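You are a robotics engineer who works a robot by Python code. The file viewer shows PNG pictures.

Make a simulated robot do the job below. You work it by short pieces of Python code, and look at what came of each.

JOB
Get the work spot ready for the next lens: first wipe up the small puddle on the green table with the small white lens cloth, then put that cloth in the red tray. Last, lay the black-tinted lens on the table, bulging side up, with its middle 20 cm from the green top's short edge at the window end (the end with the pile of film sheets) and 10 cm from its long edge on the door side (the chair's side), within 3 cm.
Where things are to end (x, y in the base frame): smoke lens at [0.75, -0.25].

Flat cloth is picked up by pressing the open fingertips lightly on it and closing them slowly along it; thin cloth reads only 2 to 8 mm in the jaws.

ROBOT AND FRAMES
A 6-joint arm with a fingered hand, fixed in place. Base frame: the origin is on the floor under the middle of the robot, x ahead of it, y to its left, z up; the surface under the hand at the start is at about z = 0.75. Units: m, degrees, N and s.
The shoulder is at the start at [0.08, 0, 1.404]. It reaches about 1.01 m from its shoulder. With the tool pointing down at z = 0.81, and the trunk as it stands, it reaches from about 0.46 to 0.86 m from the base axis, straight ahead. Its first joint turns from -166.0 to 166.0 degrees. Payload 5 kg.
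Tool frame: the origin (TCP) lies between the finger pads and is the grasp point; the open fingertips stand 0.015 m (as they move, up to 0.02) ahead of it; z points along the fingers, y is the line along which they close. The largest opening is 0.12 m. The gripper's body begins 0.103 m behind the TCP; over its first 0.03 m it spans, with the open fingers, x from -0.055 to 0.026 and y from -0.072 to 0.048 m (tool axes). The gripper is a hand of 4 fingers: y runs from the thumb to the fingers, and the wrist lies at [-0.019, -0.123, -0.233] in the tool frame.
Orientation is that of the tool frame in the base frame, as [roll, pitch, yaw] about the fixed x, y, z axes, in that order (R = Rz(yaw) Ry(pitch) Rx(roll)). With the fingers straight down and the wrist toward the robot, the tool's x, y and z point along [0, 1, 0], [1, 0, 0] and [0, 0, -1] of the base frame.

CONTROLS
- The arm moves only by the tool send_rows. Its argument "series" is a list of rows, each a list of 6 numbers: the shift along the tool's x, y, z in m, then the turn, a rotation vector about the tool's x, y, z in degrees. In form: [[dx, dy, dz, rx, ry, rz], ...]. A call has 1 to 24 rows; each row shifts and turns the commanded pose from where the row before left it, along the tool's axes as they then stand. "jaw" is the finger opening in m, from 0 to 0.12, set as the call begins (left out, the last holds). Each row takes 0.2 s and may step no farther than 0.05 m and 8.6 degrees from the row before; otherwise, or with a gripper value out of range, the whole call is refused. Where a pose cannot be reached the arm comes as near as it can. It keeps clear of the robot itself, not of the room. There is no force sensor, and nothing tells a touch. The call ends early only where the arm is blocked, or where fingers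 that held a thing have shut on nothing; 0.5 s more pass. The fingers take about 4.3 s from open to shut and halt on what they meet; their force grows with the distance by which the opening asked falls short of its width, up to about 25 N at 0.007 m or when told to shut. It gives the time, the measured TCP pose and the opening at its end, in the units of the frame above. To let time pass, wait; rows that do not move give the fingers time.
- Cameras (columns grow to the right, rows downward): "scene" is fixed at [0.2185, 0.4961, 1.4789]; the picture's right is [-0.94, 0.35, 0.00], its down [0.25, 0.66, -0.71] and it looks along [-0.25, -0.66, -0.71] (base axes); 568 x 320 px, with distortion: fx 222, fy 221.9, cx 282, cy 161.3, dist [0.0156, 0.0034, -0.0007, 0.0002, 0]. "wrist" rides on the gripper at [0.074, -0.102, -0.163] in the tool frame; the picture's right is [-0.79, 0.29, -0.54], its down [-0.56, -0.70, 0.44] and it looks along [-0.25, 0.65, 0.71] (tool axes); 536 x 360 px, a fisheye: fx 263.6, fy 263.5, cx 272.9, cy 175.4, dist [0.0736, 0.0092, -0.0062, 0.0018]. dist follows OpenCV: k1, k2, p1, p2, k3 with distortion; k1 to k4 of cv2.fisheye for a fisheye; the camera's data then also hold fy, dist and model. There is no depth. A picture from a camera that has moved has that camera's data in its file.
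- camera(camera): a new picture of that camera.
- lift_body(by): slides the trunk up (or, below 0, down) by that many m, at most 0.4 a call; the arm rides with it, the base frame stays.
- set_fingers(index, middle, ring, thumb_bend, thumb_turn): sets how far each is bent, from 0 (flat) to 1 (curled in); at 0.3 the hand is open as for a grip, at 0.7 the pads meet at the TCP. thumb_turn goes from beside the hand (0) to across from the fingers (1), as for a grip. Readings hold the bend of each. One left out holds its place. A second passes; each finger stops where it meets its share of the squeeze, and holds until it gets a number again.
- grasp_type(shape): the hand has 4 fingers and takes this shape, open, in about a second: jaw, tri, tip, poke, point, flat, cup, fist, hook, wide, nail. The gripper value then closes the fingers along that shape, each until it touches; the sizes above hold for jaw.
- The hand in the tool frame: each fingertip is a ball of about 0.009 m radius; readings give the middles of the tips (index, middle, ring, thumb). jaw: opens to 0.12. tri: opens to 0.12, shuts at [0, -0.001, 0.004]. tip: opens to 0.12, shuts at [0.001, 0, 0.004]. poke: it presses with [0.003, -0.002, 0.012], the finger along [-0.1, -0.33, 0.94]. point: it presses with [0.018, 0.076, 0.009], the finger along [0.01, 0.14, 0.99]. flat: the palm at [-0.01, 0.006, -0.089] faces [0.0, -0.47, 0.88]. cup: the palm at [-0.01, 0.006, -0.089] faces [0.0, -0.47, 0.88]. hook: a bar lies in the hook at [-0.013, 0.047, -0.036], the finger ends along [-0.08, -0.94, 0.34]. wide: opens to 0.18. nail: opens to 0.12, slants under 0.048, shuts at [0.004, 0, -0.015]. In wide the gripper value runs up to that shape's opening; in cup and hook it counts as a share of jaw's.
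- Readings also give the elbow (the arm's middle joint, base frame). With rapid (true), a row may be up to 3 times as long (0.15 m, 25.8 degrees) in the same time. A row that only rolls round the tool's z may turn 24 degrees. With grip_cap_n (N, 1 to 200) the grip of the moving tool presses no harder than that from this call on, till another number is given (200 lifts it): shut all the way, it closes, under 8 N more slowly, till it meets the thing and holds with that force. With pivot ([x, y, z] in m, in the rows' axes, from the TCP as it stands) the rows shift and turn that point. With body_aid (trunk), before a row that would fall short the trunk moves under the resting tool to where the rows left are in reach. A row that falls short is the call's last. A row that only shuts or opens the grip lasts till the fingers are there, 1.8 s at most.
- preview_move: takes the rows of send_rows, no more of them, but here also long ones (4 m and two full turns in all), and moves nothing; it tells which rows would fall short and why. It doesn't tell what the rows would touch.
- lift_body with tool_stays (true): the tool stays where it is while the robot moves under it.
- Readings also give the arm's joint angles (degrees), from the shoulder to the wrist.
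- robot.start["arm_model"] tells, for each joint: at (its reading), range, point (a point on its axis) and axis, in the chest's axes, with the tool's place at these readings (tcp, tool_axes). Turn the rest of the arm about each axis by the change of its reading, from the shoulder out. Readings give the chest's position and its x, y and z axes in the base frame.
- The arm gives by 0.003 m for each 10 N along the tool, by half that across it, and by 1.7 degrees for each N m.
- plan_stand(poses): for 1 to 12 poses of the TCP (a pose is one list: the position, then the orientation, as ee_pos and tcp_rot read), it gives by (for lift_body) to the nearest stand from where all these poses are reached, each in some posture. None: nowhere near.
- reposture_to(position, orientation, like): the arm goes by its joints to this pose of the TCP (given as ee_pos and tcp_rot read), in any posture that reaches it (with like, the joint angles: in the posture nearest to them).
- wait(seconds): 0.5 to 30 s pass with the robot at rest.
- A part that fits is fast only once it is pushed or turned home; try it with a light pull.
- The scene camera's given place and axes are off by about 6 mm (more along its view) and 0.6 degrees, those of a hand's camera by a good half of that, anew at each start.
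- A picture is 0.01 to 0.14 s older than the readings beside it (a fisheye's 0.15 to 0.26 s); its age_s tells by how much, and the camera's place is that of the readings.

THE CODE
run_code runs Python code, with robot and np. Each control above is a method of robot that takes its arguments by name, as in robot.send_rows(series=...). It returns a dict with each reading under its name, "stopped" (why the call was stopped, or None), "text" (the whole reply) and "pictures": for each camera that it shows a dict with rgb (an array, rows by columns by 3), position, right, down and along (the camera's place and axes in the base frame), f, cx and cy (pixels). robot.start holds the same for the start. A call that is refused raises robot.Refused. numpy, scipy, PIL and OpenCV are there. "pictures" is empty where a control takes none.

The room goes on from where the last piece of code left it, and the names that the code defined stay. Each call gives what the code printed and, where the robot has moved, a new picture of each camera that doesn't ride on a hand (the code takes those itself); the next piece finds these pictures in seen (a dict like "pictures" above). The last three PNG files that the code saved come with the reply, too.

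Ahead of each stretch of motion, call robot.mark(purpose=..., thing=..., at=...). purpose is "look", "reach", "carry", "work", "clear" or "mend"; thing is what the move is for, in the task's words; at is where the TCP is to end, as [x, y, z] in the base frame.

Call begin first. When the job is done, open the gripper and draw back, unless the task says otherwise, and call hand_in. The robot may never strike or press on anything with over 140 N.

Request:
begin()

```text
The code runs in /workdir/runs/start0.
time_s: 0.0
ee_pos: [0.3442, -0.2685, 0.9663]
tcp_rot: [-180.0, 0.1, 90.0]
gripper_width: 0.1195
shape: jaw
bend: [0.3, 0.3, 0.3, 0.3, 0.97]
fingertips: [[0.0083, 0.0682, 0.0038], [-0.0136, 0.0685, 0.0046], [-0.0363, 0.0696, -0.0008], [0.0002, -0.0688, 0.0016]]
joint angles: [63.9, 1.0, 0.0, 131.8, 35.2, -110.4, -44.7]
elbow: [0.0985, -0.0399, 0.999]
trunk travel left (down, up): [-0.683, 0.157]
chest position: [-0.0001, -0.0006, 1.4036]
chest axes: [[1.0, 0.0004, 0.0], [-0.0004, 1.0, 0.0001], [0.0, -0.0001, 1.0]]
at 0 s; pictures: scene
```

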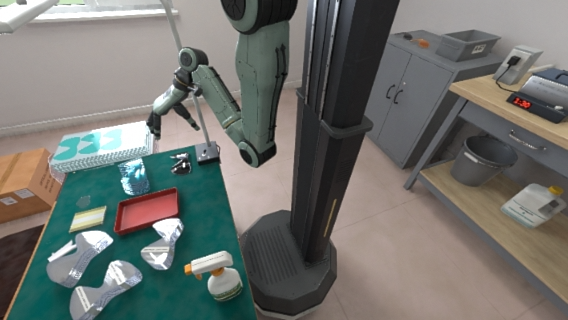

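```python
import cv2
from PIL import Image
print({k:v for k,v in robot.start.items() if k not in ('pictures','text')})
s=robot.camera(camera='scene'); w=robot.camera(camera='wrist')
S=s['pictures']['scene']; W=w['pictures']['wrist']
print({k:v for k,v in S.items() if k!='rgb'})
print({k:v for k,v in W.items() if k!='rgb'})
def save(name,rgb,sc=3,box=None):
    if box: rgb=rgb[box[1]:box[3],box[0]:box[2]]
    Image.fromarray(cv2.resize(rgb,None,fx=sc,fy=sc,interpolation=cv2.INTER_CUBIC)).save(name)
save('s.png',S['rgb'],3); save('w.png',W['rgb'],3); save('s2.png',S['rgb'],6,(0,110,270,320))
```

```text
{'stopped': None, 'time_s': 0.0, 'ee_pos': [0.3442, -0.2685, 0.9663], 'tcp_rot': [-180.0, 0.1, 90.0], 'gripper_width': 0.1195, 'shape': 'jaw', 'bend': [0.3, 0.3, 0.3, 0.3, 0.97], 'fingertips': [[0.0083, 0.0682, 0.0038], [-0.0136, 0.0685, 0.0046], [-0.0363, 0.0696, -0.0008], [0.0002, -0.0688, 0.0016]], 'joint angles': [63.9, 1.0, 0.0, 131.8, 35.2, -110.4, -44.7], 'elbow': [0.0985, -0.0399, 0.999], 'trunk travel left (down, up)': [-0.683, 0.157], 'chest position': [-0.0001, -0.0006, 1.4036], 'chest axes': [[1.0, 0.0004, 0.0], [-0.0004, 1.0, 0.0001], [0.0, -0.0001, 1.0]], 'arm_model': {'at': [63.91, 0.95, 0.0, 131.82, 35.21, -110.39, -44.7], 'range': [[-164.0, 164.0], [-66.0, 124.0], [0.0, 0.0], [2.0, 147.0], [-164.0, 164.0], [-115.0, 115.0], [-172.0, 172.0]], 'point': [[0.0799, 0.0001, 0.1051], [0.08, 0.0001, 0.0001], [0.0808, -0.0017, -0.122], [0.1, -0.0408, -0.4063], [0.1466, -0.1361, -0.3609], [0.2212, -0.2884, -0.2039], [0.2633, -0.2884, -0.2598]], 'axis': [[0.0, -0.0001, -1.0], [-0.8981, -0.4398, 0.0], [0.0, 0.0, 0.0], [-0.8981, -0.4398, 0.0], [0.3228, -0.6592, 0.6792], [-0.5615, -0.711, -0.4232], [0.6017, 0.0002, -0.7987]], 'slides': [False, False, False, False, False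, False, False], 'tcp': [0.3441, -0.2689, -0.4369], 'tool_axes': [[-0.0004, 1.0, -0.0001], [1.0, 0.0004, -0.0001], [-0.0001, -0.0001, -1.0]]}}
{'position': array([0.2185, 0.4961, 1.4789]), 'right': array([-0.9357,  0.3527,  0.    ]), 'down': array([ 0.2492,  0.661 , -0.7078]), 'along': array([-0.2496, -0.6623, -0.7064]), 'f': 222.0, 'cx': 282.0, 'cy': 161.3, 'fy': 221.9, 'dist': array([ 0.0156,  0.0034, -0.0007,  0.0002,  0.    ]), 'model': 'radial', 'age_s': 0.042}
{'position': array([ 0.2415, -0.1952,  1.13  ]), 'right': array([ 0.289 , -0.7896,  0.5413]), 'down': array([-0.6997, -0.5601, -0.4436]), 'along': array([ 0.6534, -0.2505, -0.7143]), 'f': 263.6, 'cx': 272.9, 'cy': 175.4, 'fy': 263.5, 'dist': array([ 0.0736,  0.0092, -0.0062,  0.0018]), 'model': 'fisheye', 'age_s': 0.25}
at 0 s; pictures: s.png, w.png, s2.png
```

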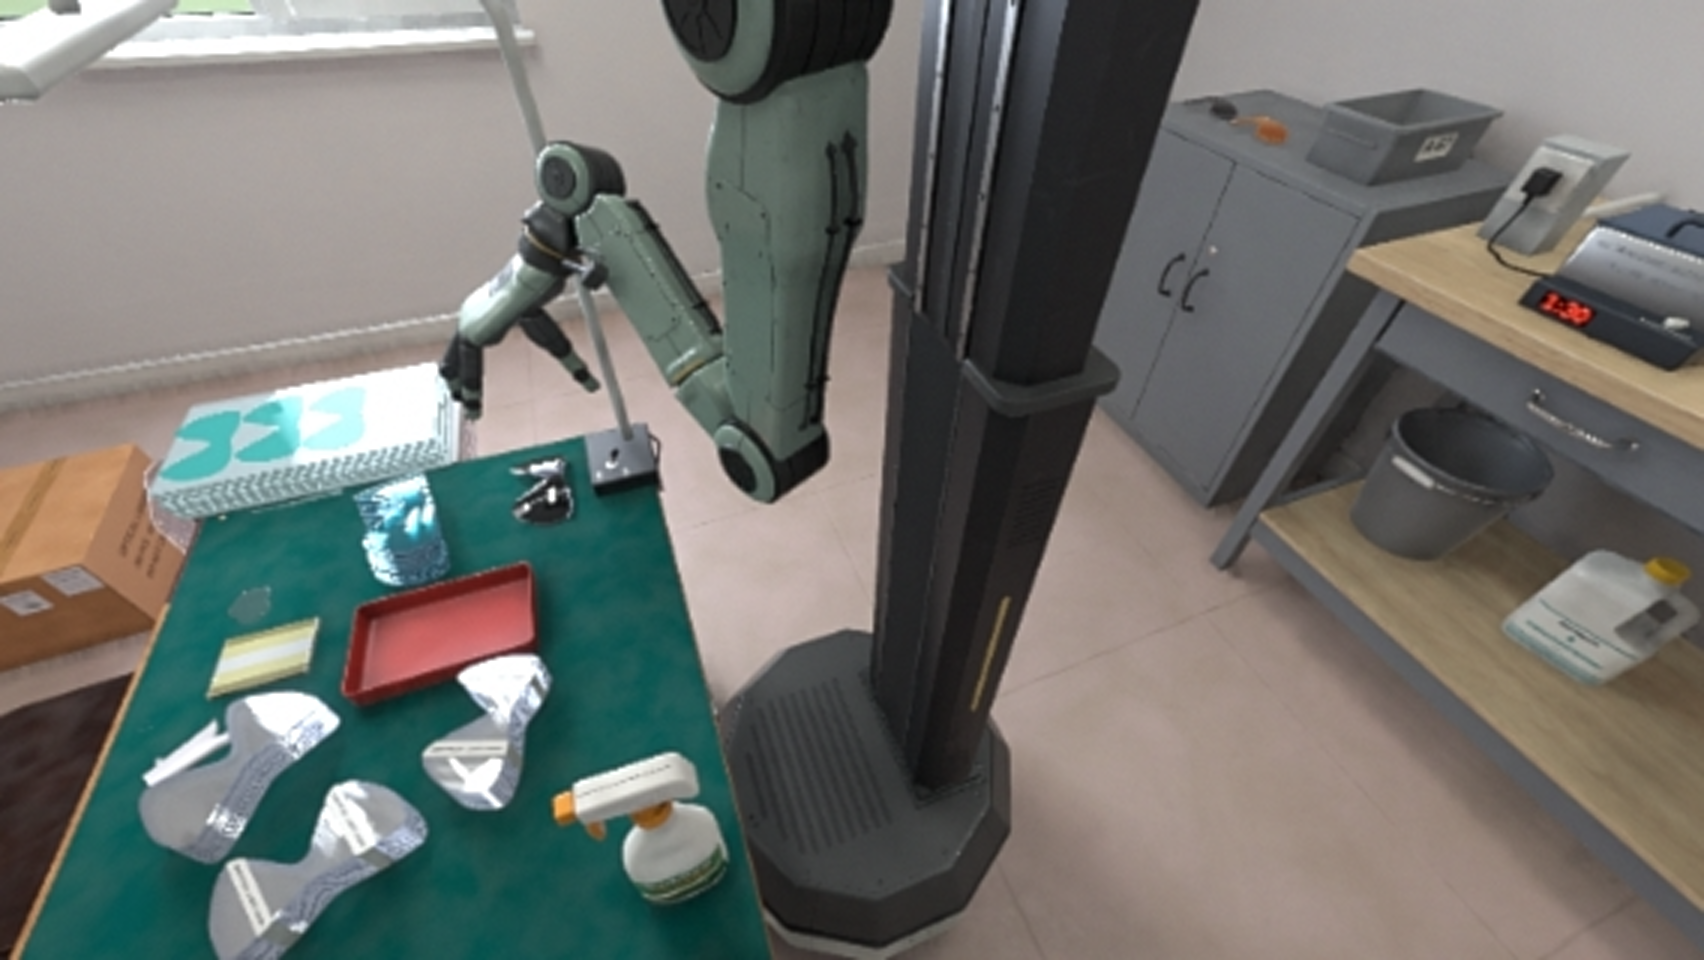

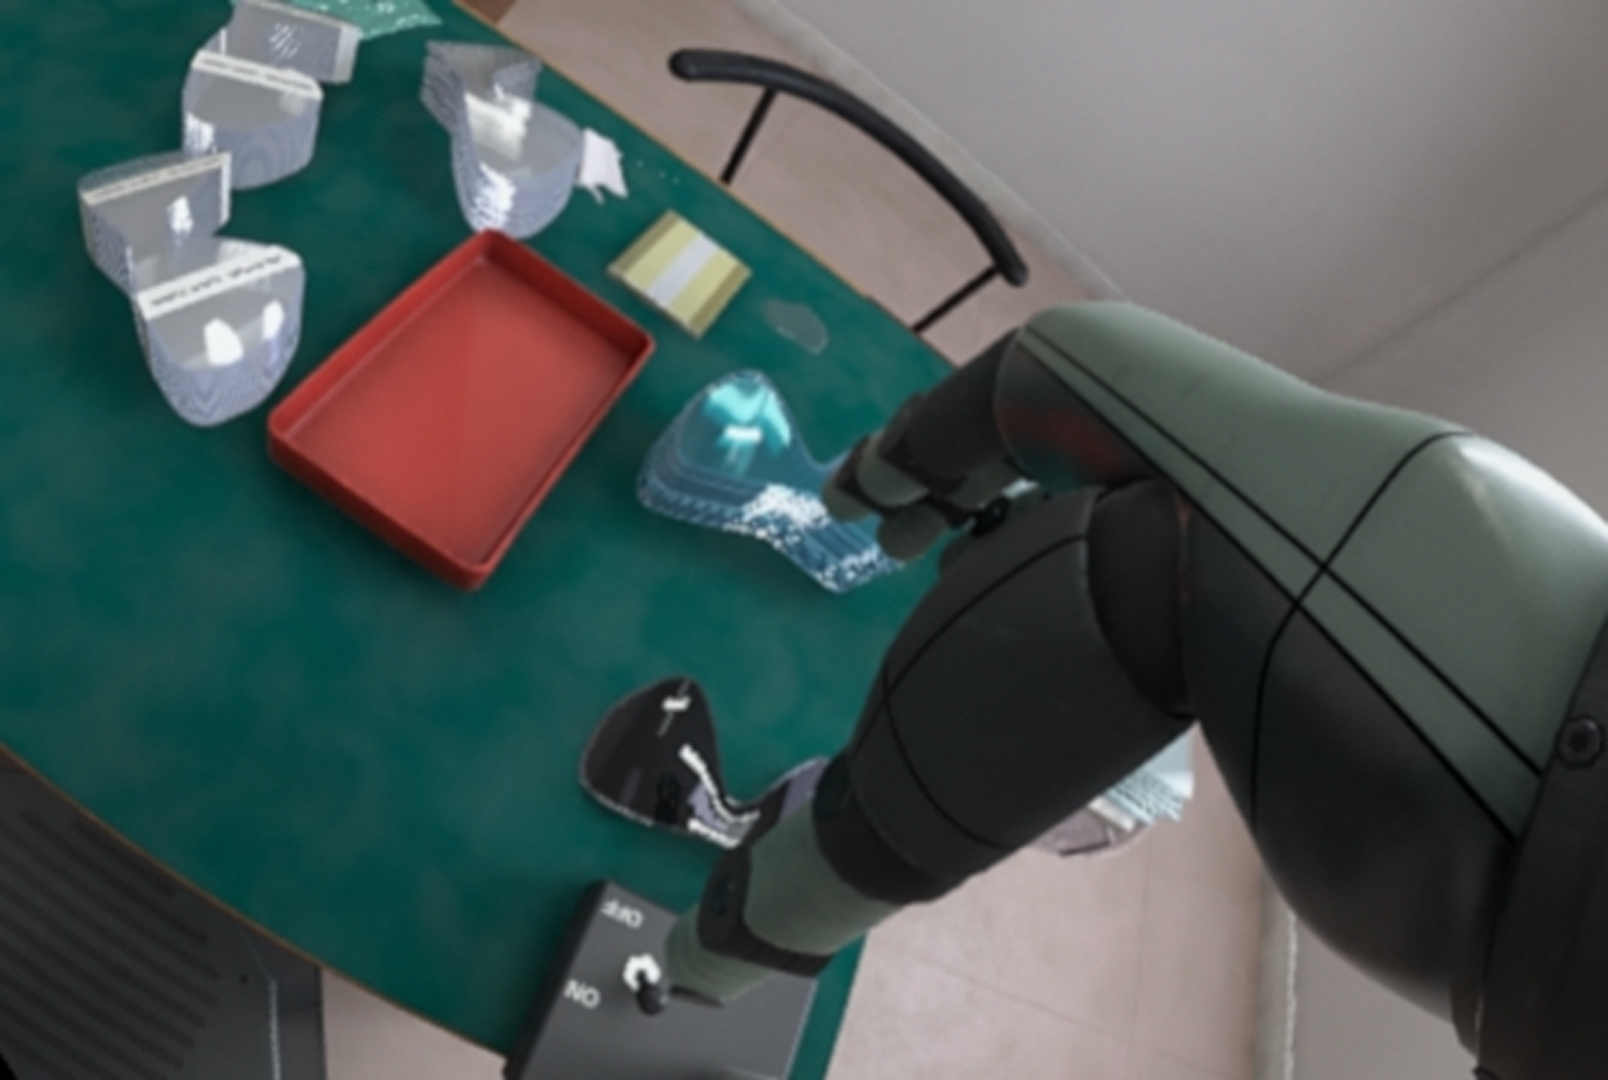

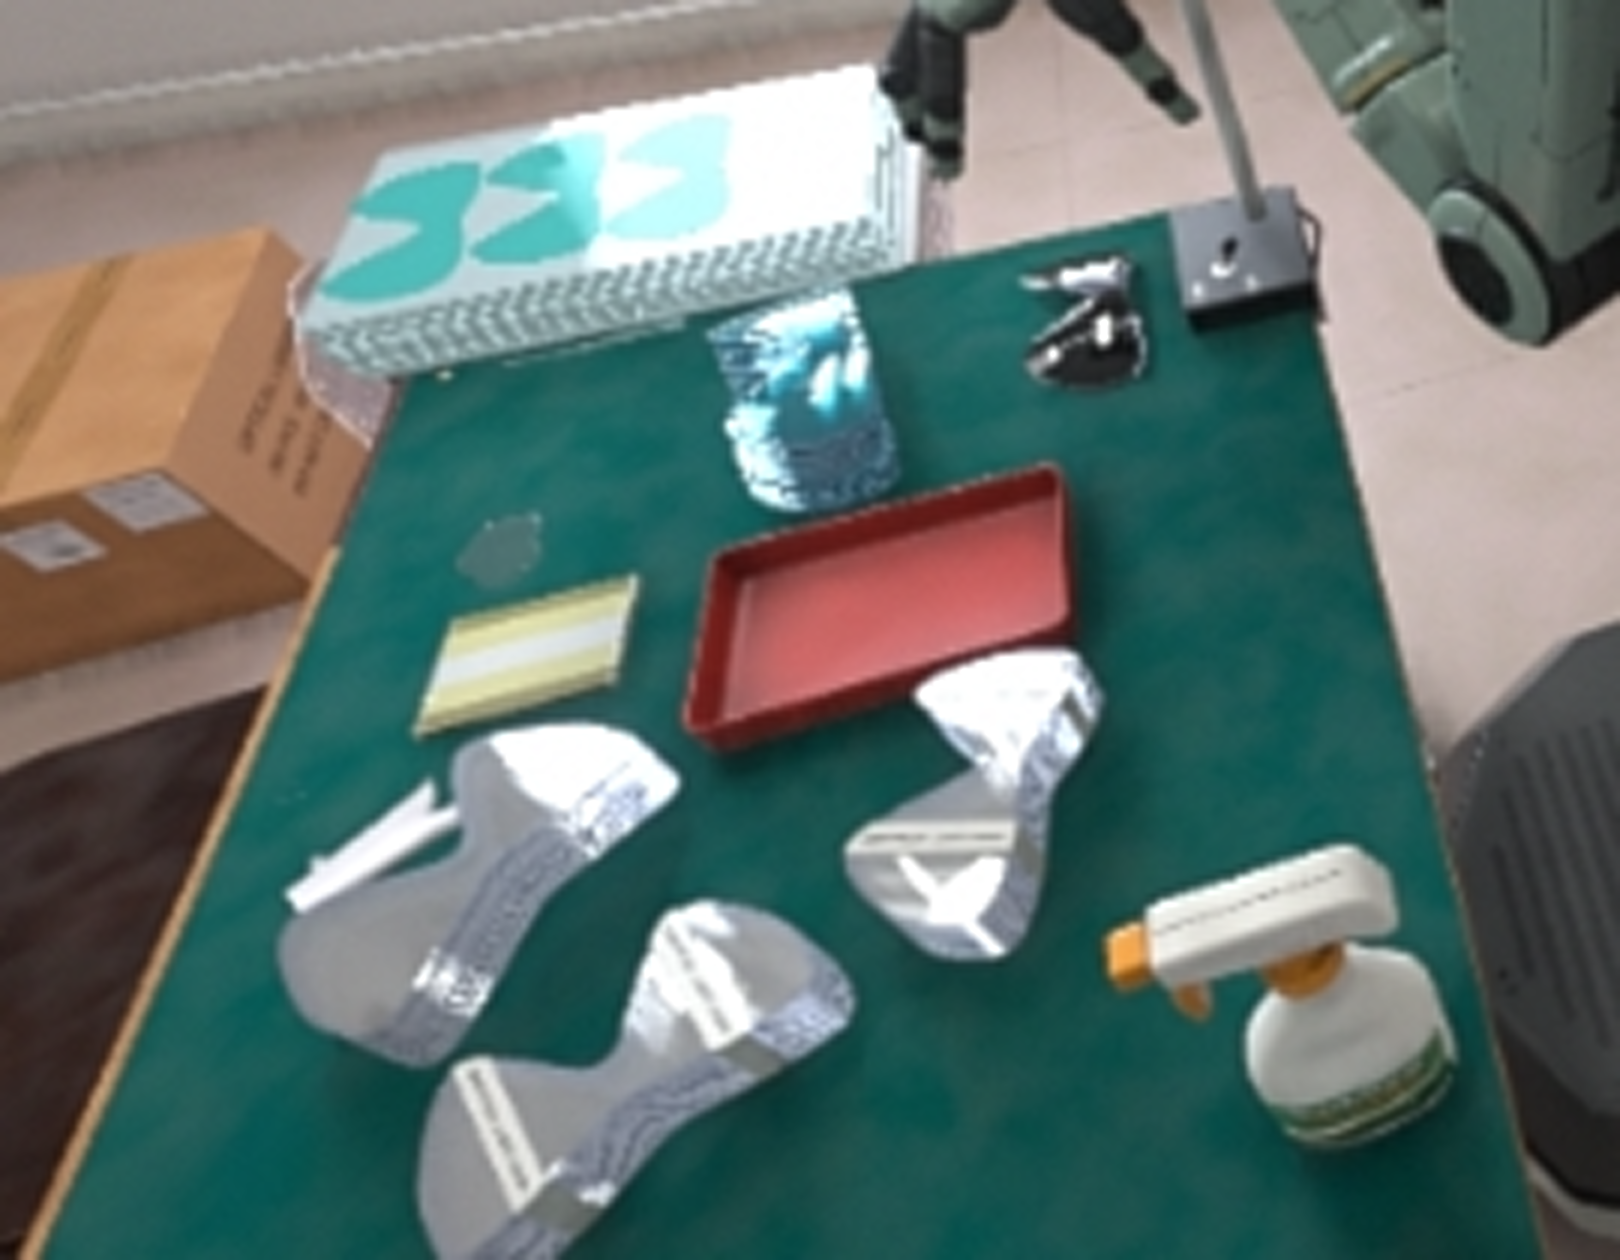

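```python
from scipy.spatial.transform import Rotation as Rot
def K(c): return np.array([[c['f'],0,c['cx']],[0,c['fy'],c['cy']],[0,0,1.]])
def Rc(c): return np.stack([c['right'],c['down'],c['along']],1)
def ray(c,uv):
    p=np.array(uv,float).reshape(-1,1,2)
    if c['model']=='fisheye': n=cv2.fisheye.undistortPoints(p,K(c),np.array(c['dist'],float))
    else: n=cv2.undistortPoints(p,K(c),np.array(c['dist'],float))
    n=n.reshape(-1,2); d=np.c_[n,np.ones(len(n))]@Rc(c).T
    return d/np.linalg.norm(d,axis=1,keepdims=True)
def onz(c,uv,z=0.75):
    d=ray(c,uv); t=(z-c['position'][2])/d[:,2]
    return c['position']+d*t[:,None]
def proj(c,P):
    P=np.array(P,float).reshape(-1,3); q=(P-c['position'])@Rc(c)
    if c['model']=='fisheye':
        r=np.hypot(q[:,0],q[:,1]); th=np.arctan2(r,q[:,2]); k=c['dist']
        td=th*(1+k[0]*th**2+k[1]*th**4+k[2]*th**6+k[3]*th**8)
        s=td/np.maximum(r,1e-9)
        return np.c_[c['f']*q[:,0]*s+c['cx'],c['fy']*q[:,1]*s+c['cy']]
    x=q[:,0]/q[:,2]; y=q[:,1]/q[:,2]; k1,k2,p1,p2,k3=c['dist']; r2=x*x+y*y
    g=1+k1*r2+k2*r2**2+k3*r2**3
    return np.c_[c['f']*(x*g+2*p1*x*y+p2*(r2+2*x*x))+c['cx'],c['fy']*(y*g+p1*(r2+2*y*y)+2*p2*x*y)+c['cy']]
def tri(obs):
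    A=np.zeros((3,3)); b=np.zeros(3); L=[]
    for c,uv in obs:
        d=ray(c,uv)[0]; M=np.eye(3)-np.outer(d,d); A+=M; b+=M@c['position']; L.append((M,c['position']))
    p=np.linalg.solve(A,b); return p,[float(np.linalg.norm(M@(p-o))) for M,o in L]
def top(c,name,xr=(0.2,0.95),yr=(-0.55,0.45),z=0.75,res=1400,grid=0.05):
    # picture: up = +x, left = +y
    xs=np.arange(xr[1],xr[0],-1/res); ys=np.arange(yr[1],yr[0],-1/res)
    Y,X=np.meshgrid(ys,xs); uv=proj(c,np.c_[X.ravel(),Y.ravel(),np.full(X.size,z)]).astype(np.float32)
    im=cv2.remap(c['rgb'],uv[:,0].reshape(X.shape),uv[:,1].reshape(X.shape),cv2.INTER_CUBIC)
    ov=im.copy()
    for x in np.arange(np.ceil(xr[0]/grid)*grid,xr[1],grid):
        r=int(round((xr[1]-x)*res)); cv2.line(ov,(0,r),(im.shape[1],r),(255,255,0),1); cv2.putText(im,'%.2f'%x,(2,r-2),0,0.5,(255,255,0),1);cv2.putText(ov,'%.2f'%x,(2,r-2),0,0.5,(255,255,0),1)
    for y in np.arange(np.ceil(yr[0]/grid)*grid,yr[1],grid):
        r=int(round((yr[1]-y)*res)); cv2.line(ov,(r,0),(r,im.shape[0]),(255,255,0),1); cv2.putText(im,'%.2f'%y,(r+2,14),0,0.5,(255,255,0),1);cv2.putText(ov,'%.2f'%y,(r+2,14),0,0.5,(255,255,0),1)
    im=cv2.addWeighted(im,0.7,ov,0.3,0)
    Image.fromarray(im).save(name)
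S0,W0=S,W
top(S,'ts.png'); top(W,'tw.png'); save('w2.png',W['rgb'],9,(130,0,310,130))
```

```text
at 0 s; pictures: ts.png, tw.png, w2.png
```

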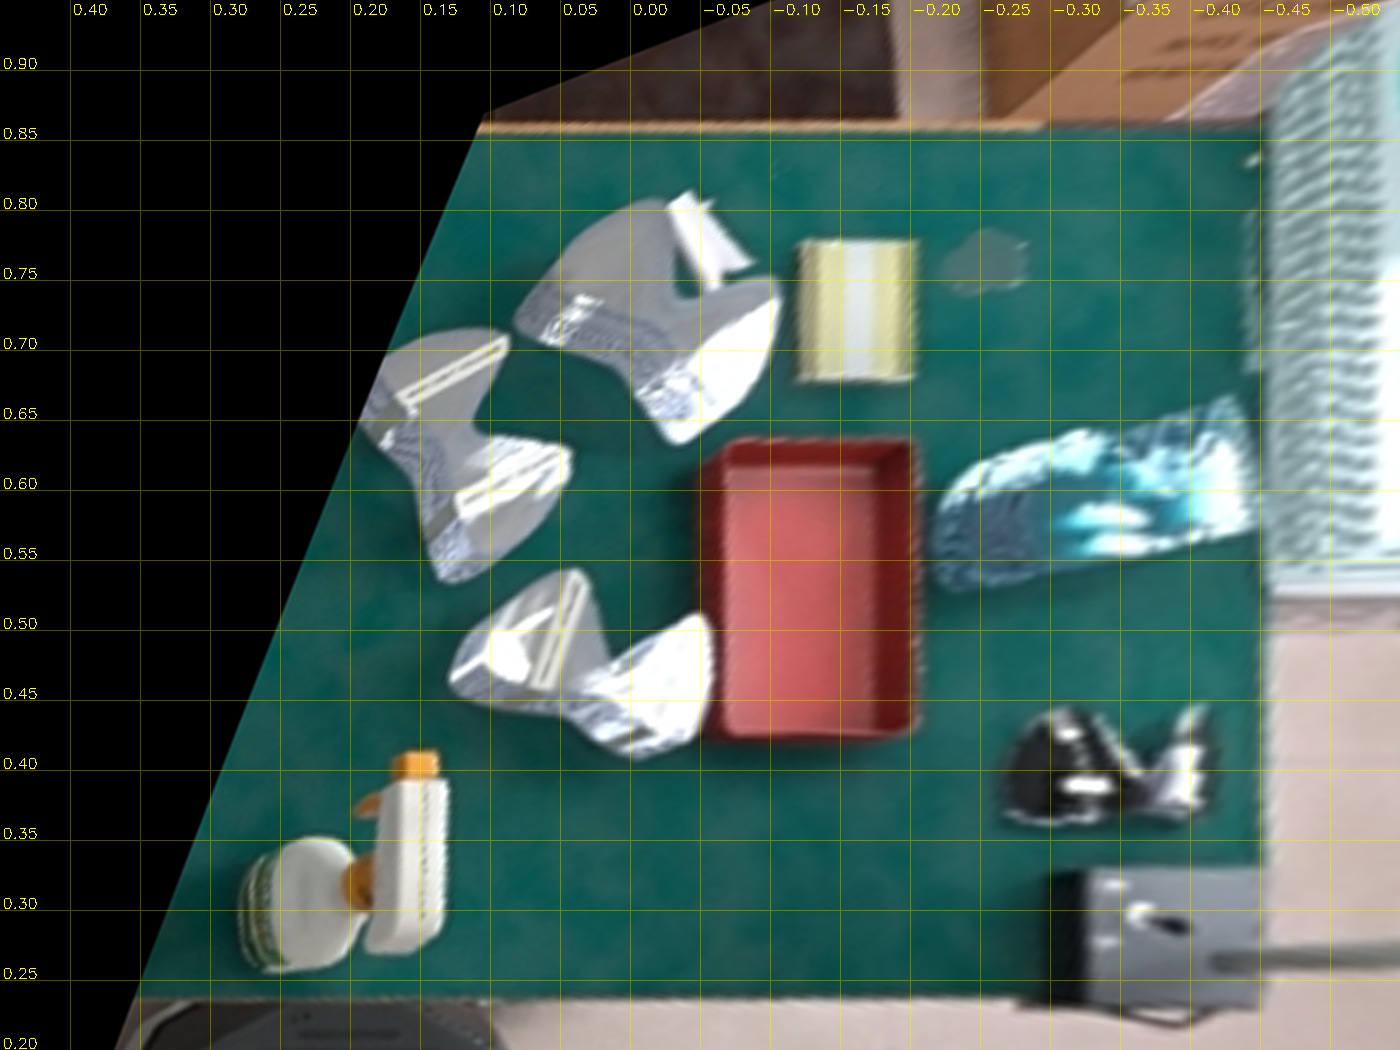

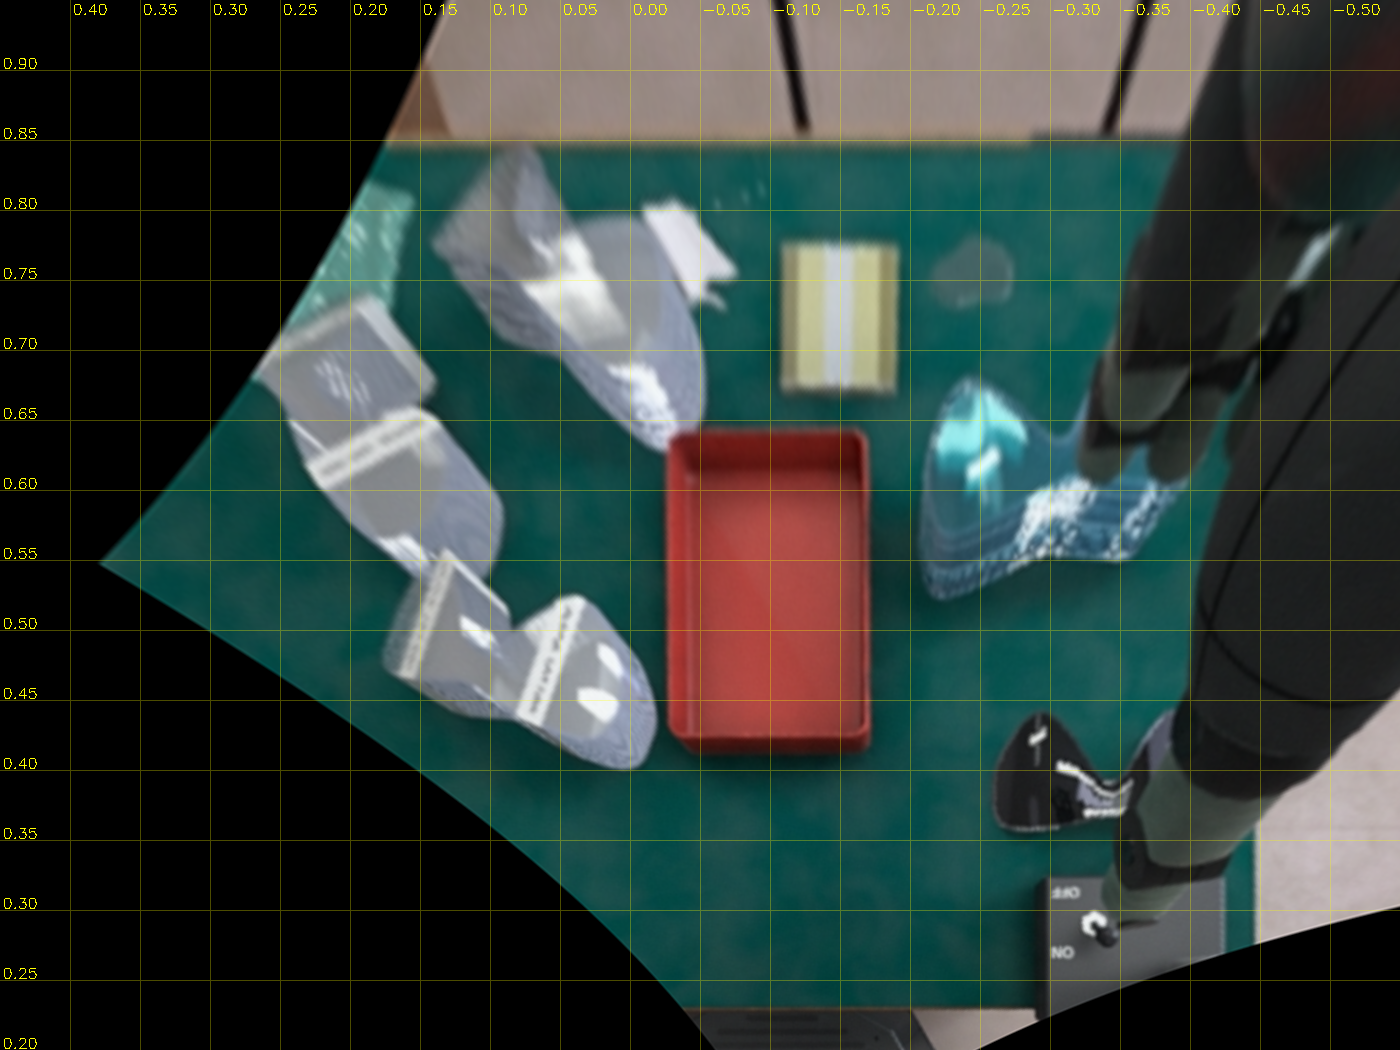

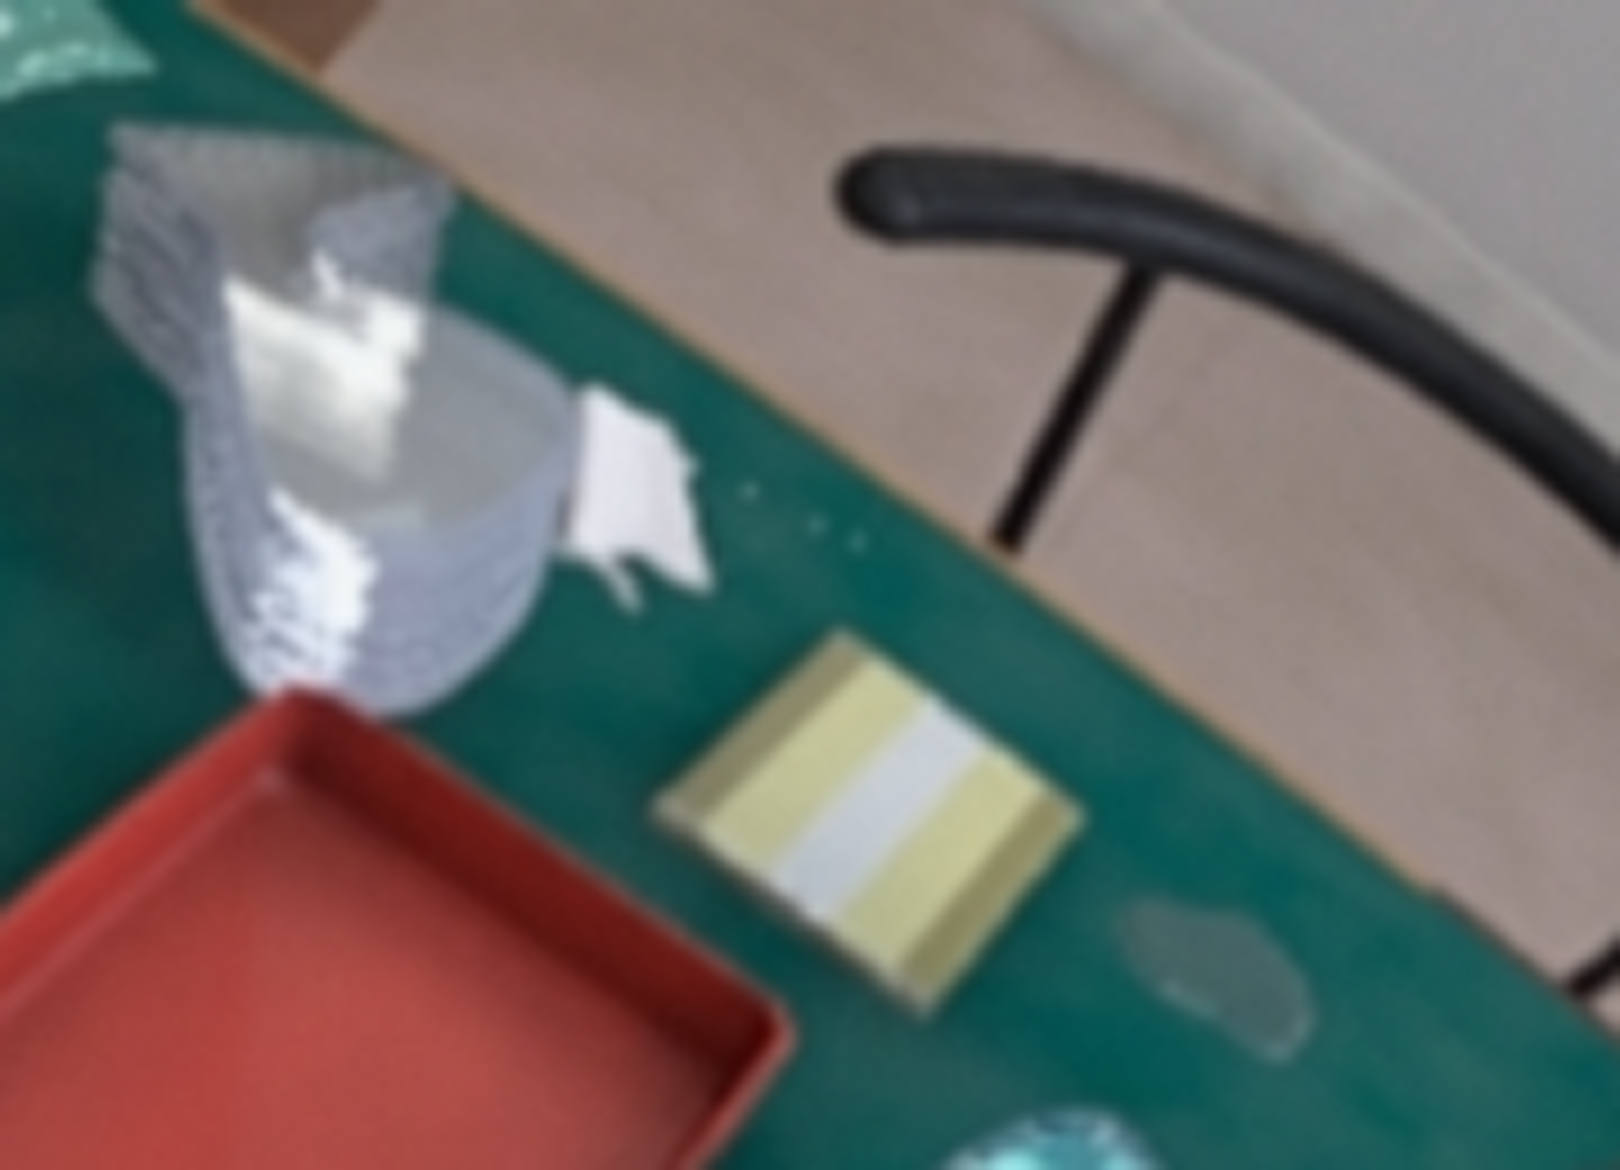

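```python
print('notch stackA',tri([(S0,(76.7,251.7)),(W0,(165.5,29))]))
print('cloth corner',tri([(S0,(432/6,110+780/6)),(W0,(130+710/9,590/9))]))
print('cloth corner2',tri([(S0,(287/6,110+895/6)),(W0,(130+592/9,385/9))]))
print('pad c',tri([(S0,(417/6,110+737/6)),(W0,(130+840/9,628/9))]),tri([(S0,(637/6,110+575/6)),(W0,(130+925/9,1015/9))]))
print('tray c',tri([(S0,(1060/6,110+467/6)),(W0,(478/3,575/3))]),tri([(S0,(715/6,110+555/6)),(W0,(653/3,340/3))]))
print('puddle',tri([(S0,(502/6,110+550/6)),(W0,(130+1220/9,975/9))]))
AM=robot.start['arm_model']
from scipy.optimize import least_squares
def fk(q,chest_z=1.4036):
    pts=[np.array(p,float) for p in AM['point']]; ax=[np.array(a,float) for a in AM['axis']]
    t=np.array(AM['tcp']); R=np.array(AM['tool_axes']).T
    for i in range(7):
        if i==2: continue
        Q=Rot.from_rotvec(ax[i]/np.linalg.norm(ax[i])*np.radians(q[i]-AM['at'][i])).as_matrix(); o=pts[i].copy()
        for j in range(i+1,7): pts[j]=o+Q@(pts[j]-o); ax[j]=Q@ax[j]
        t=o+Q@(t-o); R=Q@R
    off=np.array([0,0,chest_z]); return t+off,R,[p+off for p in pts]
idx=[0,1,3,4,5,6]
def ik(p,R,q0=None,chest_z=1.4036):
    q0=np.array(AM['at'] if q0 is None else q0,float)
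    def f(x):
        q=np.zeros(7); q[idx]=x; t,Q,_=fk(q,chest_z)
        return np.r_[(t-p),0.2*Rot.from_matrix(Q@R.T).as_rotvec()]
    rg=np.array(AM['range'])[idx]
    r=least_squares(f,np.clip(q0[idx],rg[:,0]+.01,rg[:,1]-.01),bounds=(rg[:,0],rg[:,1]),x_scale=30,xtol=1e-10,ftol=1e-12,gtol=1e-12)
    q=np.zeros(7); q[idx]=r.x; return q,np.linalg.norm(r.fun)
R0=np.array([[0,1,0],[1,0,0],[0,0,-1.]]).T
def ori(yaw=0,tx=0,ty=0): return Rot.from_euler('z',yaw,degrees=True).as_matrix()@R0@Rot.from_rotvec([tx,ty,0],degrees=True).as_matrix()
np.set_printoptions(precision=4,suppress=True,linewidth=150)
for cz in (1.4036,1.3):
  for p,yaw in [((0.77,-0.045,0.762),30),((0.77,-0.045,0.762),0),((0.77,-0.045,0.762),-60),((0.76,-0.25,0.765),0),((0.76,-0.29,0.765),30),((0.52,-0.11,0.79),0),((0.38,-0.33,0.775),0),((0.74,-0.25,0.775),0)]:
    q,e=ik(np.array(p),ori(yaw),chest_z=cz); print(cz,p,yaw,q.round(0),round(e,4),fk(q,cz)[2][3])
save('s3.png',S0['rgb'],14,(30,215,130,295)); save('s4.png',S0['rgb'],16,(155,135,230,185)); save('w3.png',W0['rgb'],9,(170,210,310,350))
```

```text
notch stackA (array([0.68286457, 0.01957027, 0.81882923]), [0.0023957528705105583, 0.0023957528705106606])
cloth corner (array([ 0.75410088, -0.07968994,  0.75349688]), [0.0021177339110144697, 0.002117733911014616])
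cloth corner2 (array([ 0.78851078, -0.01876196,  0.76673931]), [0.007266858047005503, 0.007266858047005444])
pad c (array([ 0.76799832, -0.11145756,  0.75657703]), [0.0009102717156226544, 0.00091027171562268]) (array([ 0.67141972, -0.19189462,  0.75297303]), [0.0036033500825114655, 0.003603350082511434])
tray c (array([ 0.41458143, -0.17003461,  0.77555786]), [0.0018484032120881888, 0.0018484032120882014]) (array([ 0.61512762, -0.16917178,  0.77771793]), [0.002433434001435514, 0.0024334340014354906])
puddle (array([ 0.75749389, -0.24795139,  0.74942172]), [0.002832476549046945, 0.0028324765490469143])
1.4036 (0.77, -0.045, 0.762) 30 [ 12.  38.   0.  39.  31. -52. -56.] 0.0 [ 0.3577 -0.0576  1.1091]
1.4036 (0.77, -0.045, 0.762) 0 [  6.  30.   0.  54.   5. -47.  -9.] 0.0 [ 0.3157 -0.0267  1.0706]
1.4036 (0.77, -0.045, 0.762) -60 [ -5.  41.   0.  34. -38. -63.  79.] 0.0 [0.3752 0.0251 1.1218]
1.4036 (0.76, -0.25, 0.765) 0 [ 26.  42.   0.  32.  23. -42. -39.] 0.0 [ 0.3528 -0.1319  1.1291]
1.4036 (0.76, -0.29, 0.765) 30 [ 31.  53.   0.  12.  42. -46. -85.] 0.0346 [ 0.3772 -0.1809  1.189 ]
1.4036 (0.52, -0.11, 0.79) 0 [ 22.  -5.   0. 106.  14. -67. -24.] 0.0 [ 0.0816 -0.0005  0.9948]
1.4036 (0.38, -0.33, 0.775) 0 [ 63.   2.   0.  97.  33. -81. -63.] 0.0 [ 0.1026 -0.0445  0.9978]
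1.4036 (0.74, -0.25, 0.775) 0 [ 27.  36.   0.  45.  21. -49. -36.] 0.0 [ 0.322  -0.1214  1.0973]
1.3 (0.77, -0.045, 0.762) 30 [ 12.  35.   0.  63.  25. -70. -45.] 0.0 [ 0.3385 -0.0537  0.9879]
1.3 (0.77, -0.045, 0.762) 0 [  6.  29.   0.  73.   4. -65.  -7.] 0.0 [ 0.3088 -0.0259  0.9622]
1.3 (0.77, -0.045, 0.762) -60 [ -5.  36.   0.  60. -34. -81.  66.] 0.0 [0.3509 0.023  0.9946]
1.3 (0.76, -0.25, 0.765) 0 [ 26.  37.   0.  59.  17. -63. -29.] 0.0 [ 0.3292 -0.1205  0.9992]
1.3 (0.76, -0.29, 0.765) 30 [ 32.  61.   0.  12.  38. -59. -78.] 0.0015 [ 0.3967 -0.1997  1.1358]
1.3 (0.52, -0.11, 0.79) 0 [ 22.  -2.   0. 121.  13. -84. -19.] 0.0 [ 0.1046 -0.01    0.892 ]
1.3 (0.38, -0.33, 0.775) 0 [ 63.   4.   0. 111.  33. -96. -54.] 0.0 [ 0.1109 -0.0609  0.8969]
1.3 (0.74, -0.25, 0.775) 0 [ 27.  34.   0.  66.  17. -67. -29.] 0.0 [ 0.3122 -0.1164  0.9843]
at 0 s; pictures: s3.png, s4.png, w3.png
```

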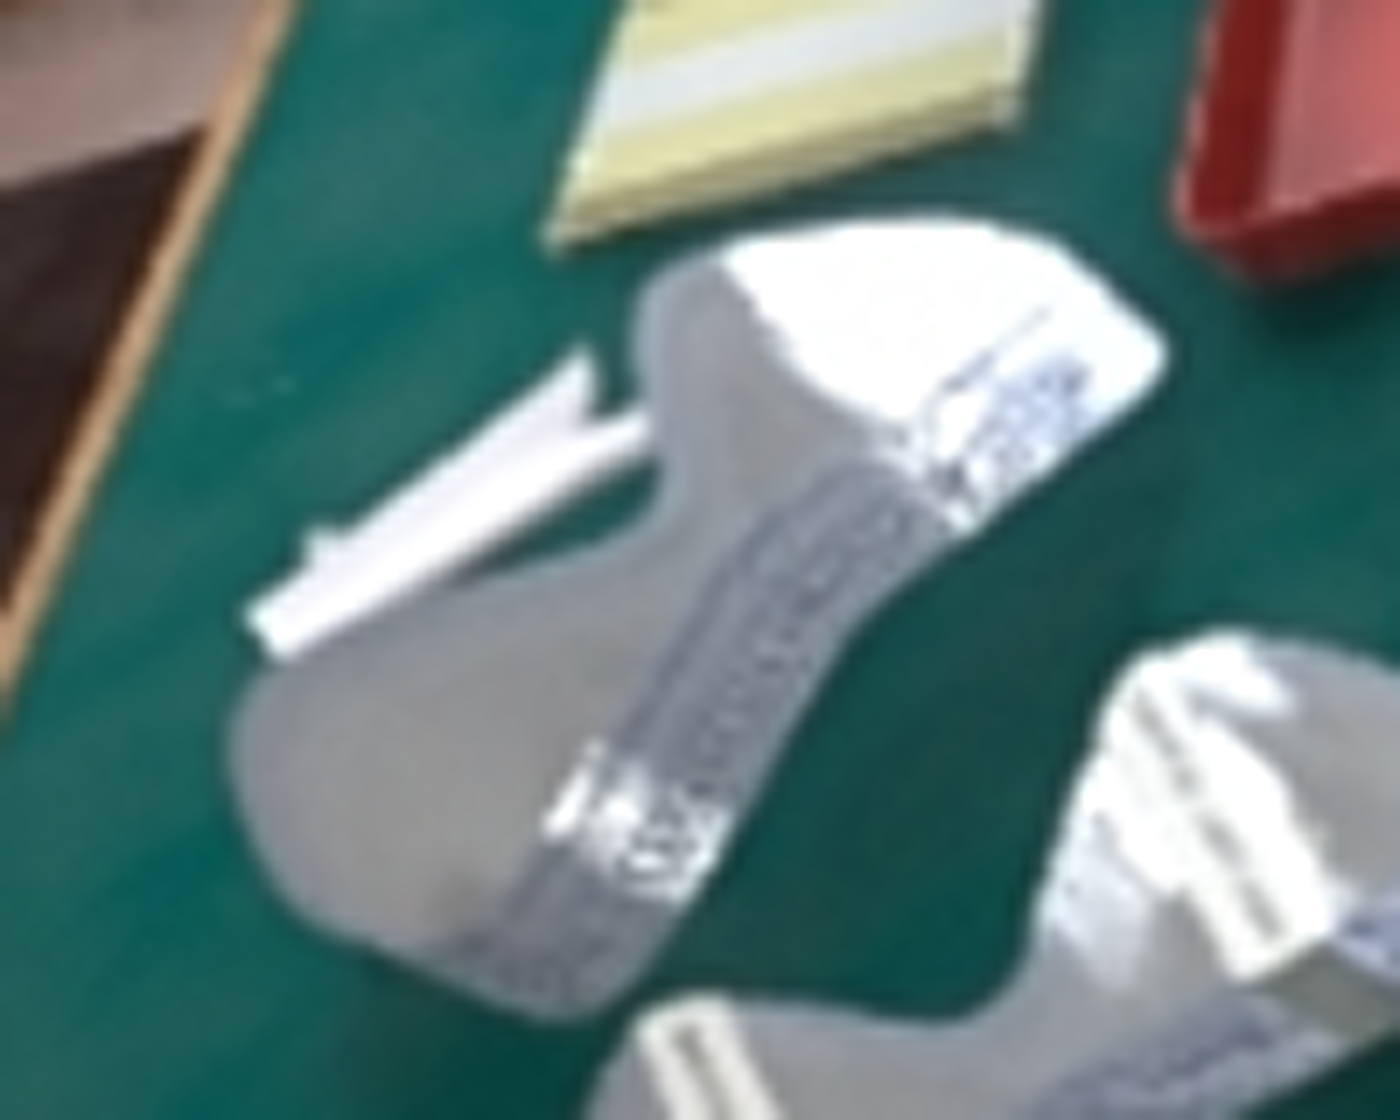

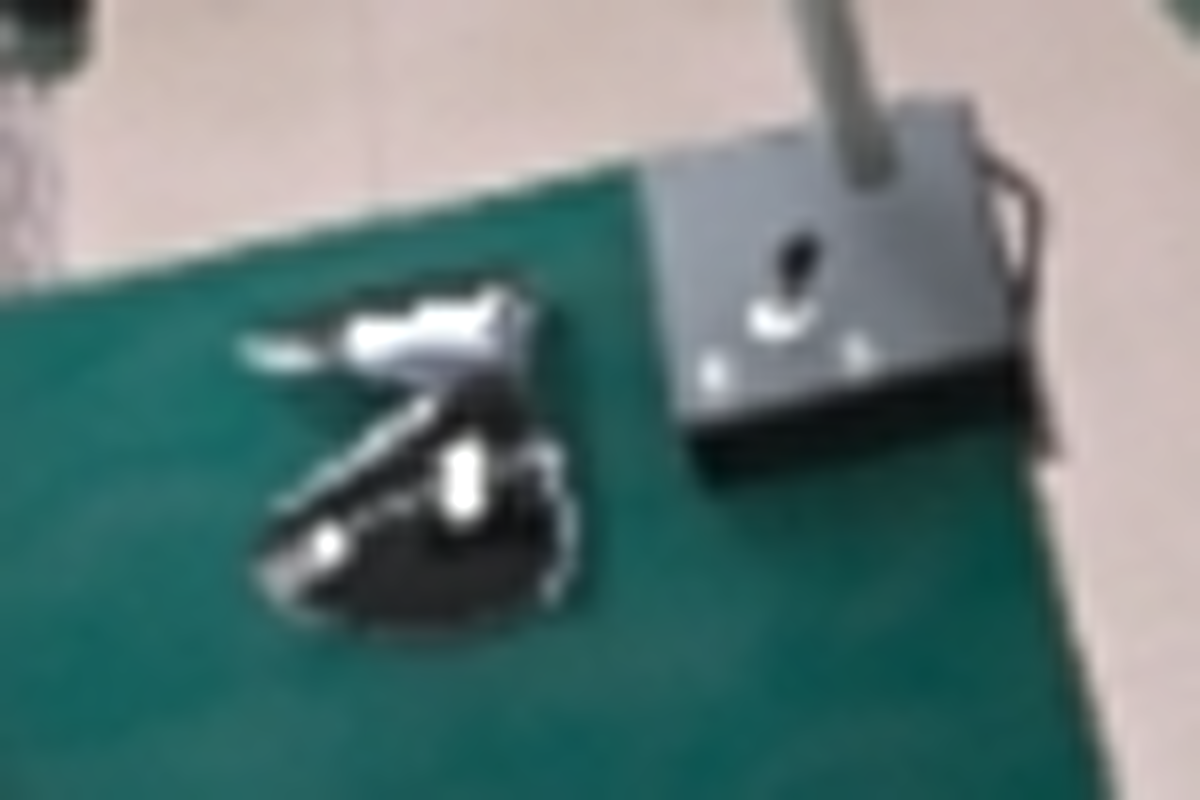

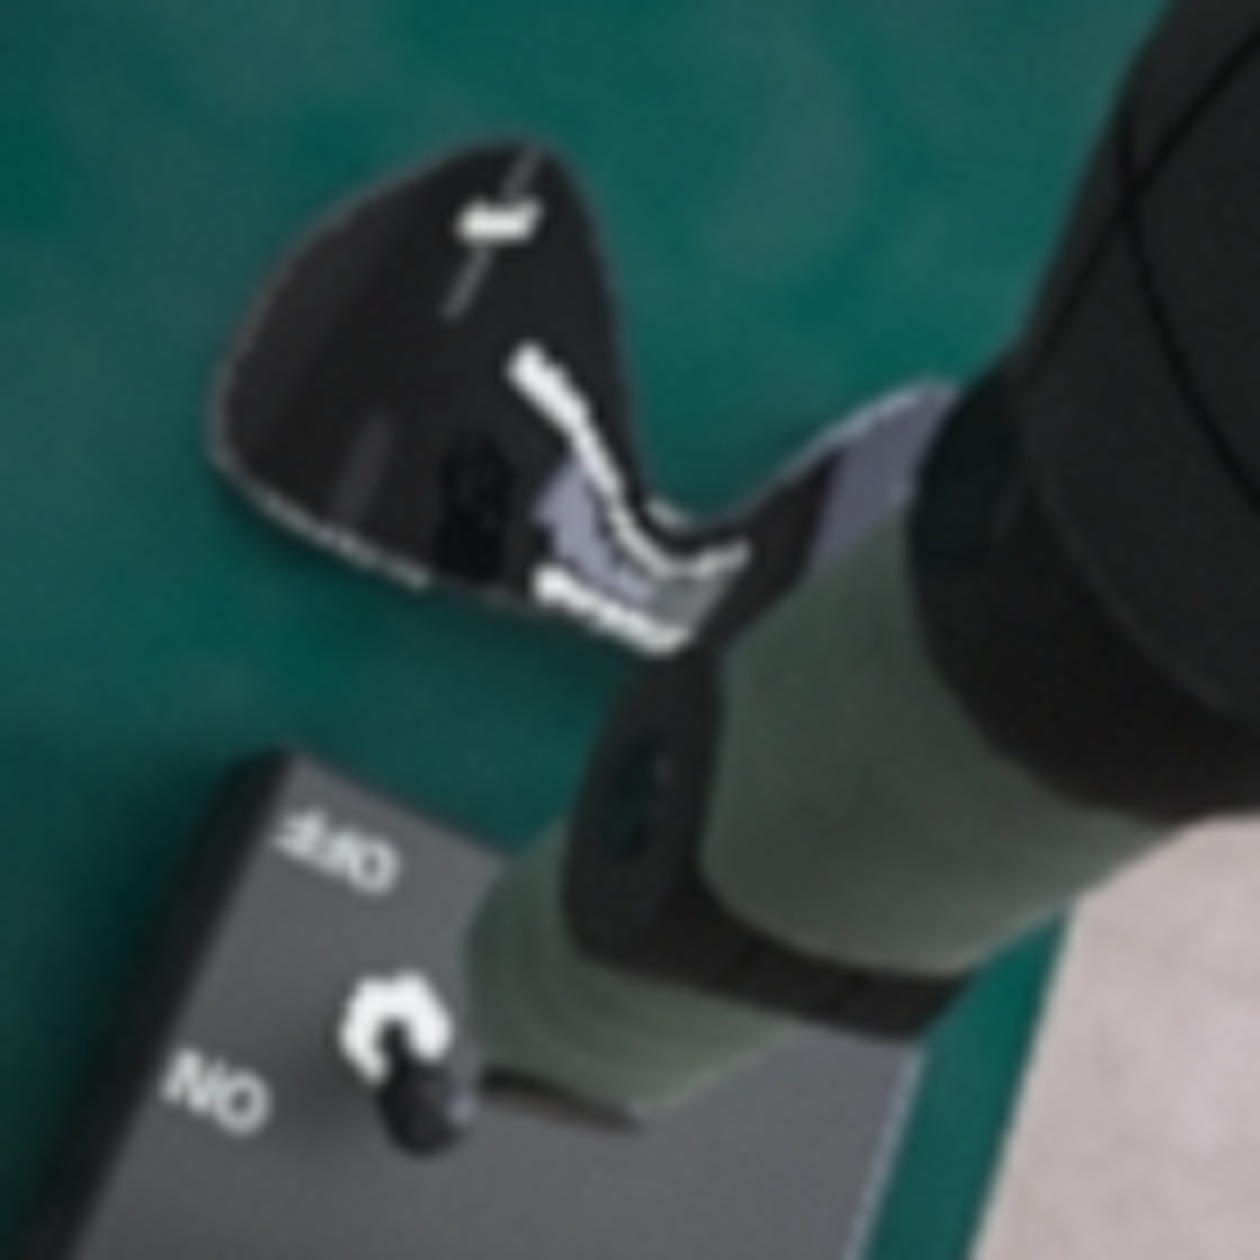

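```python
for cz in (1.4036,1.345):
  for p,yaw in [((0.79,-0.29,0.763),0),((0.79,-0.29,0.763),-20),((0.76,-0.30,0.763),-20),((0.79,-0.29,0.763),-55),((0.76,-0.30,0.763),-55),((0.38,-0.33,0.88),0),((0.5,-0.11,0.88),-20)]:
    q,e=ik(np.array(p),ori(yaw),q0=[20,30,0,60,0,-50,0],chest_z=cz); print(cz,p,yaw,q.round(0),round(e,4),fk(q,cz)[2][3])
def eul(R): return Rot.from_matrix(R).as_euler('xyz',degrees=True).tolist()
print(robot.plan_stand(poses=[[0.79,-0.29,0.763]+eul(ori(-30)),[0.765,-0.04,0.762]+eul(ori(-55)),[0.38,-0.33,0.77]+eul(ori(0)),[0.38,-0.33,0.88]+eul(ori(0))])['text'])
from scipy.spatial.transform import Slerp
from scipy.interpolate import PchipInterpolator
cmd={'p':np.array(robot.start['ee_pos']),'R':Rot.from_euler('xyz',robot.start['tcp_rot'],degrees=True).as_matrix()}
def path(wps,v=0.18,w=35,nmin=3,ease=True):
    P=[cmd['p']]+[np.array(p,float) for p,_ in wps]; Rs=[cmd['R']]
    for _,R in wps: Rs.append(Rs[-1] if R is None else R)
    T=[0]
    for i in range(1,len(P)):
        T.append(T[-1]+max(np.linalg.norm(P[i]-P[i-1])/v,np.degrees(Rot.from_matrix(Rs[i]@Rs[i-1].T).magnitude())/w,1e-3))
    f=PchipInterpolator(T,np.array(P)); sl=Slerp(T,Rot.from_matrix(np.array(Rs)))
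    n=max(nmin,int(np.ceil(T[-1]/0.2))+(2 if ease else 0))
    wt=np.ones(n)
    if ease:
        for i in range(n): wt[i]=min(1,(i+1)/3,(n-i)/3)
    ts=np.clip(np.cumsum(wt)/wt.sum()*T[-1],0,T[-1])
    return [(f(t),sl(t).as_matrix()) for t in ts]
def rows_of(poses):
    p,R=cmd['p'],cmd['R']; rows=[]
    for p2,R2 in poses:
        rows.append(np.r_[R.T@(p2-p),Rot.from_matrix(R.T@R2).as_rotvec(degrees=True)].tolist()); p,R=p2,R2
    return rows
def show(r):
    print({k:r.get(k) for k in ('stopped','time_s','ee_pos','tcp_rot','gripper_width','bend','fingertips','joint angles','chest position')})
def run(poses,**kw):
    global last
    r=robot.send_rows(series=rows_of(poses),**kw); last=r
    cmd['p'],cmd['R']=np.array(poses[-1][0]),poses[-1][1]
    show(r); print('cmd',cmd['p'],np.round(eul(cmd['R']),1),'err',np.array(r['ee_pos'])-cmd['p'])
    if r['stopped']: print(r['text'])
    return r
def pics():
    return robot.camera(camera='scene')['pictures']['scene'],robot.camera(camera='wrist')['pictures']['wrist']
```

```text
1.4036 (0.79, -0.29, 0.763) 0 [ 27.  52.   0.  12.  30. -30. -48.] 0.0221 [ 0.3867 -0.1578  1.1841]
1.4036 (0.79, -0.29, 0.763) -20 [ 24.  52.   0.  12.   5. -25.  -8.] 0.0104 [ 0.3935 -0.1411  1.1825]
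1.4036 (0.76, -0.3, 0.763) -20 [ 26.  44.   0.  27.   7. -35. -11.] 0.0 [ 0.3597 -0.1384  1.1395]
1.4036 (0.79, -0.29, 0.763) -55 [ 18.  52.   0.  12. -36. -36.  61.] 0.0167 [ 0.4072 -0.1074  1.1833]
1.4036 (0.76, -0.3, 0.763) -55 [ 20.  49.   0.  17. -33. -40.  56.] 0.0 [ 0.3952 -0.1117  1.1684]
1.4036 (0.38, -0.33, 0.88) 0 [ 63.   4.   0. 111.  33. -96. -54.] 0.0 [ 0.1111 -0.0613  1.0006]
1.4036 (0.5, -0.11, 0.88) -20 [ 16.  -7.   0. 124.  -2. -80.   3.] 0.0 [0.0695 0.0031 0.9949]
1.345 (0.79, -0.29, 0.763) 0 [ 28.  54.   0.  18.  25. -41. -42.] 0.0 [ 0.3919 -0.1643  1.138 ]
1.345 (0.79, -0.29, 0.763) -20 [ 24.  45.   0.  37.   4. -45.  -6.] 0.0 [ 0.3669 -0.1299  1.0843]
1.345 (0.76, -0.3, 0.763) -20 [ 26.  39.   0.  48.   5. -50.  -8.] 0.0 [ 0.3355 -0.1265  1.052 ]
1.345 (0.79, -0.29, 0.763) -55 [ 18.  49.   0.  29. -28. -51.  50.] 0.0 [ 0.3948 -0.1011  1.1046]
1.345 (0.76, -0.3, 0.763) -55 [ 20.  41.   0.  45. -25. -57.  44.] 0.0 [ 0.3571 -0.0982  1.0609]
1.345 (0.38, -0.33, 0.88) 0 [  63.    8.    0.  118.   34. -104.  -48.] 0.0 [ 0.122  -0.0828  0.9469]
1.345 (0.5, -0.11, 0.88) -20 [ 16.  -3.   0. 131.  -2. -91.   3.] 0.0 [ 0.0964 -0.0047  0.9365]
by: -0.1
at 0 s; pictures: scene
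```

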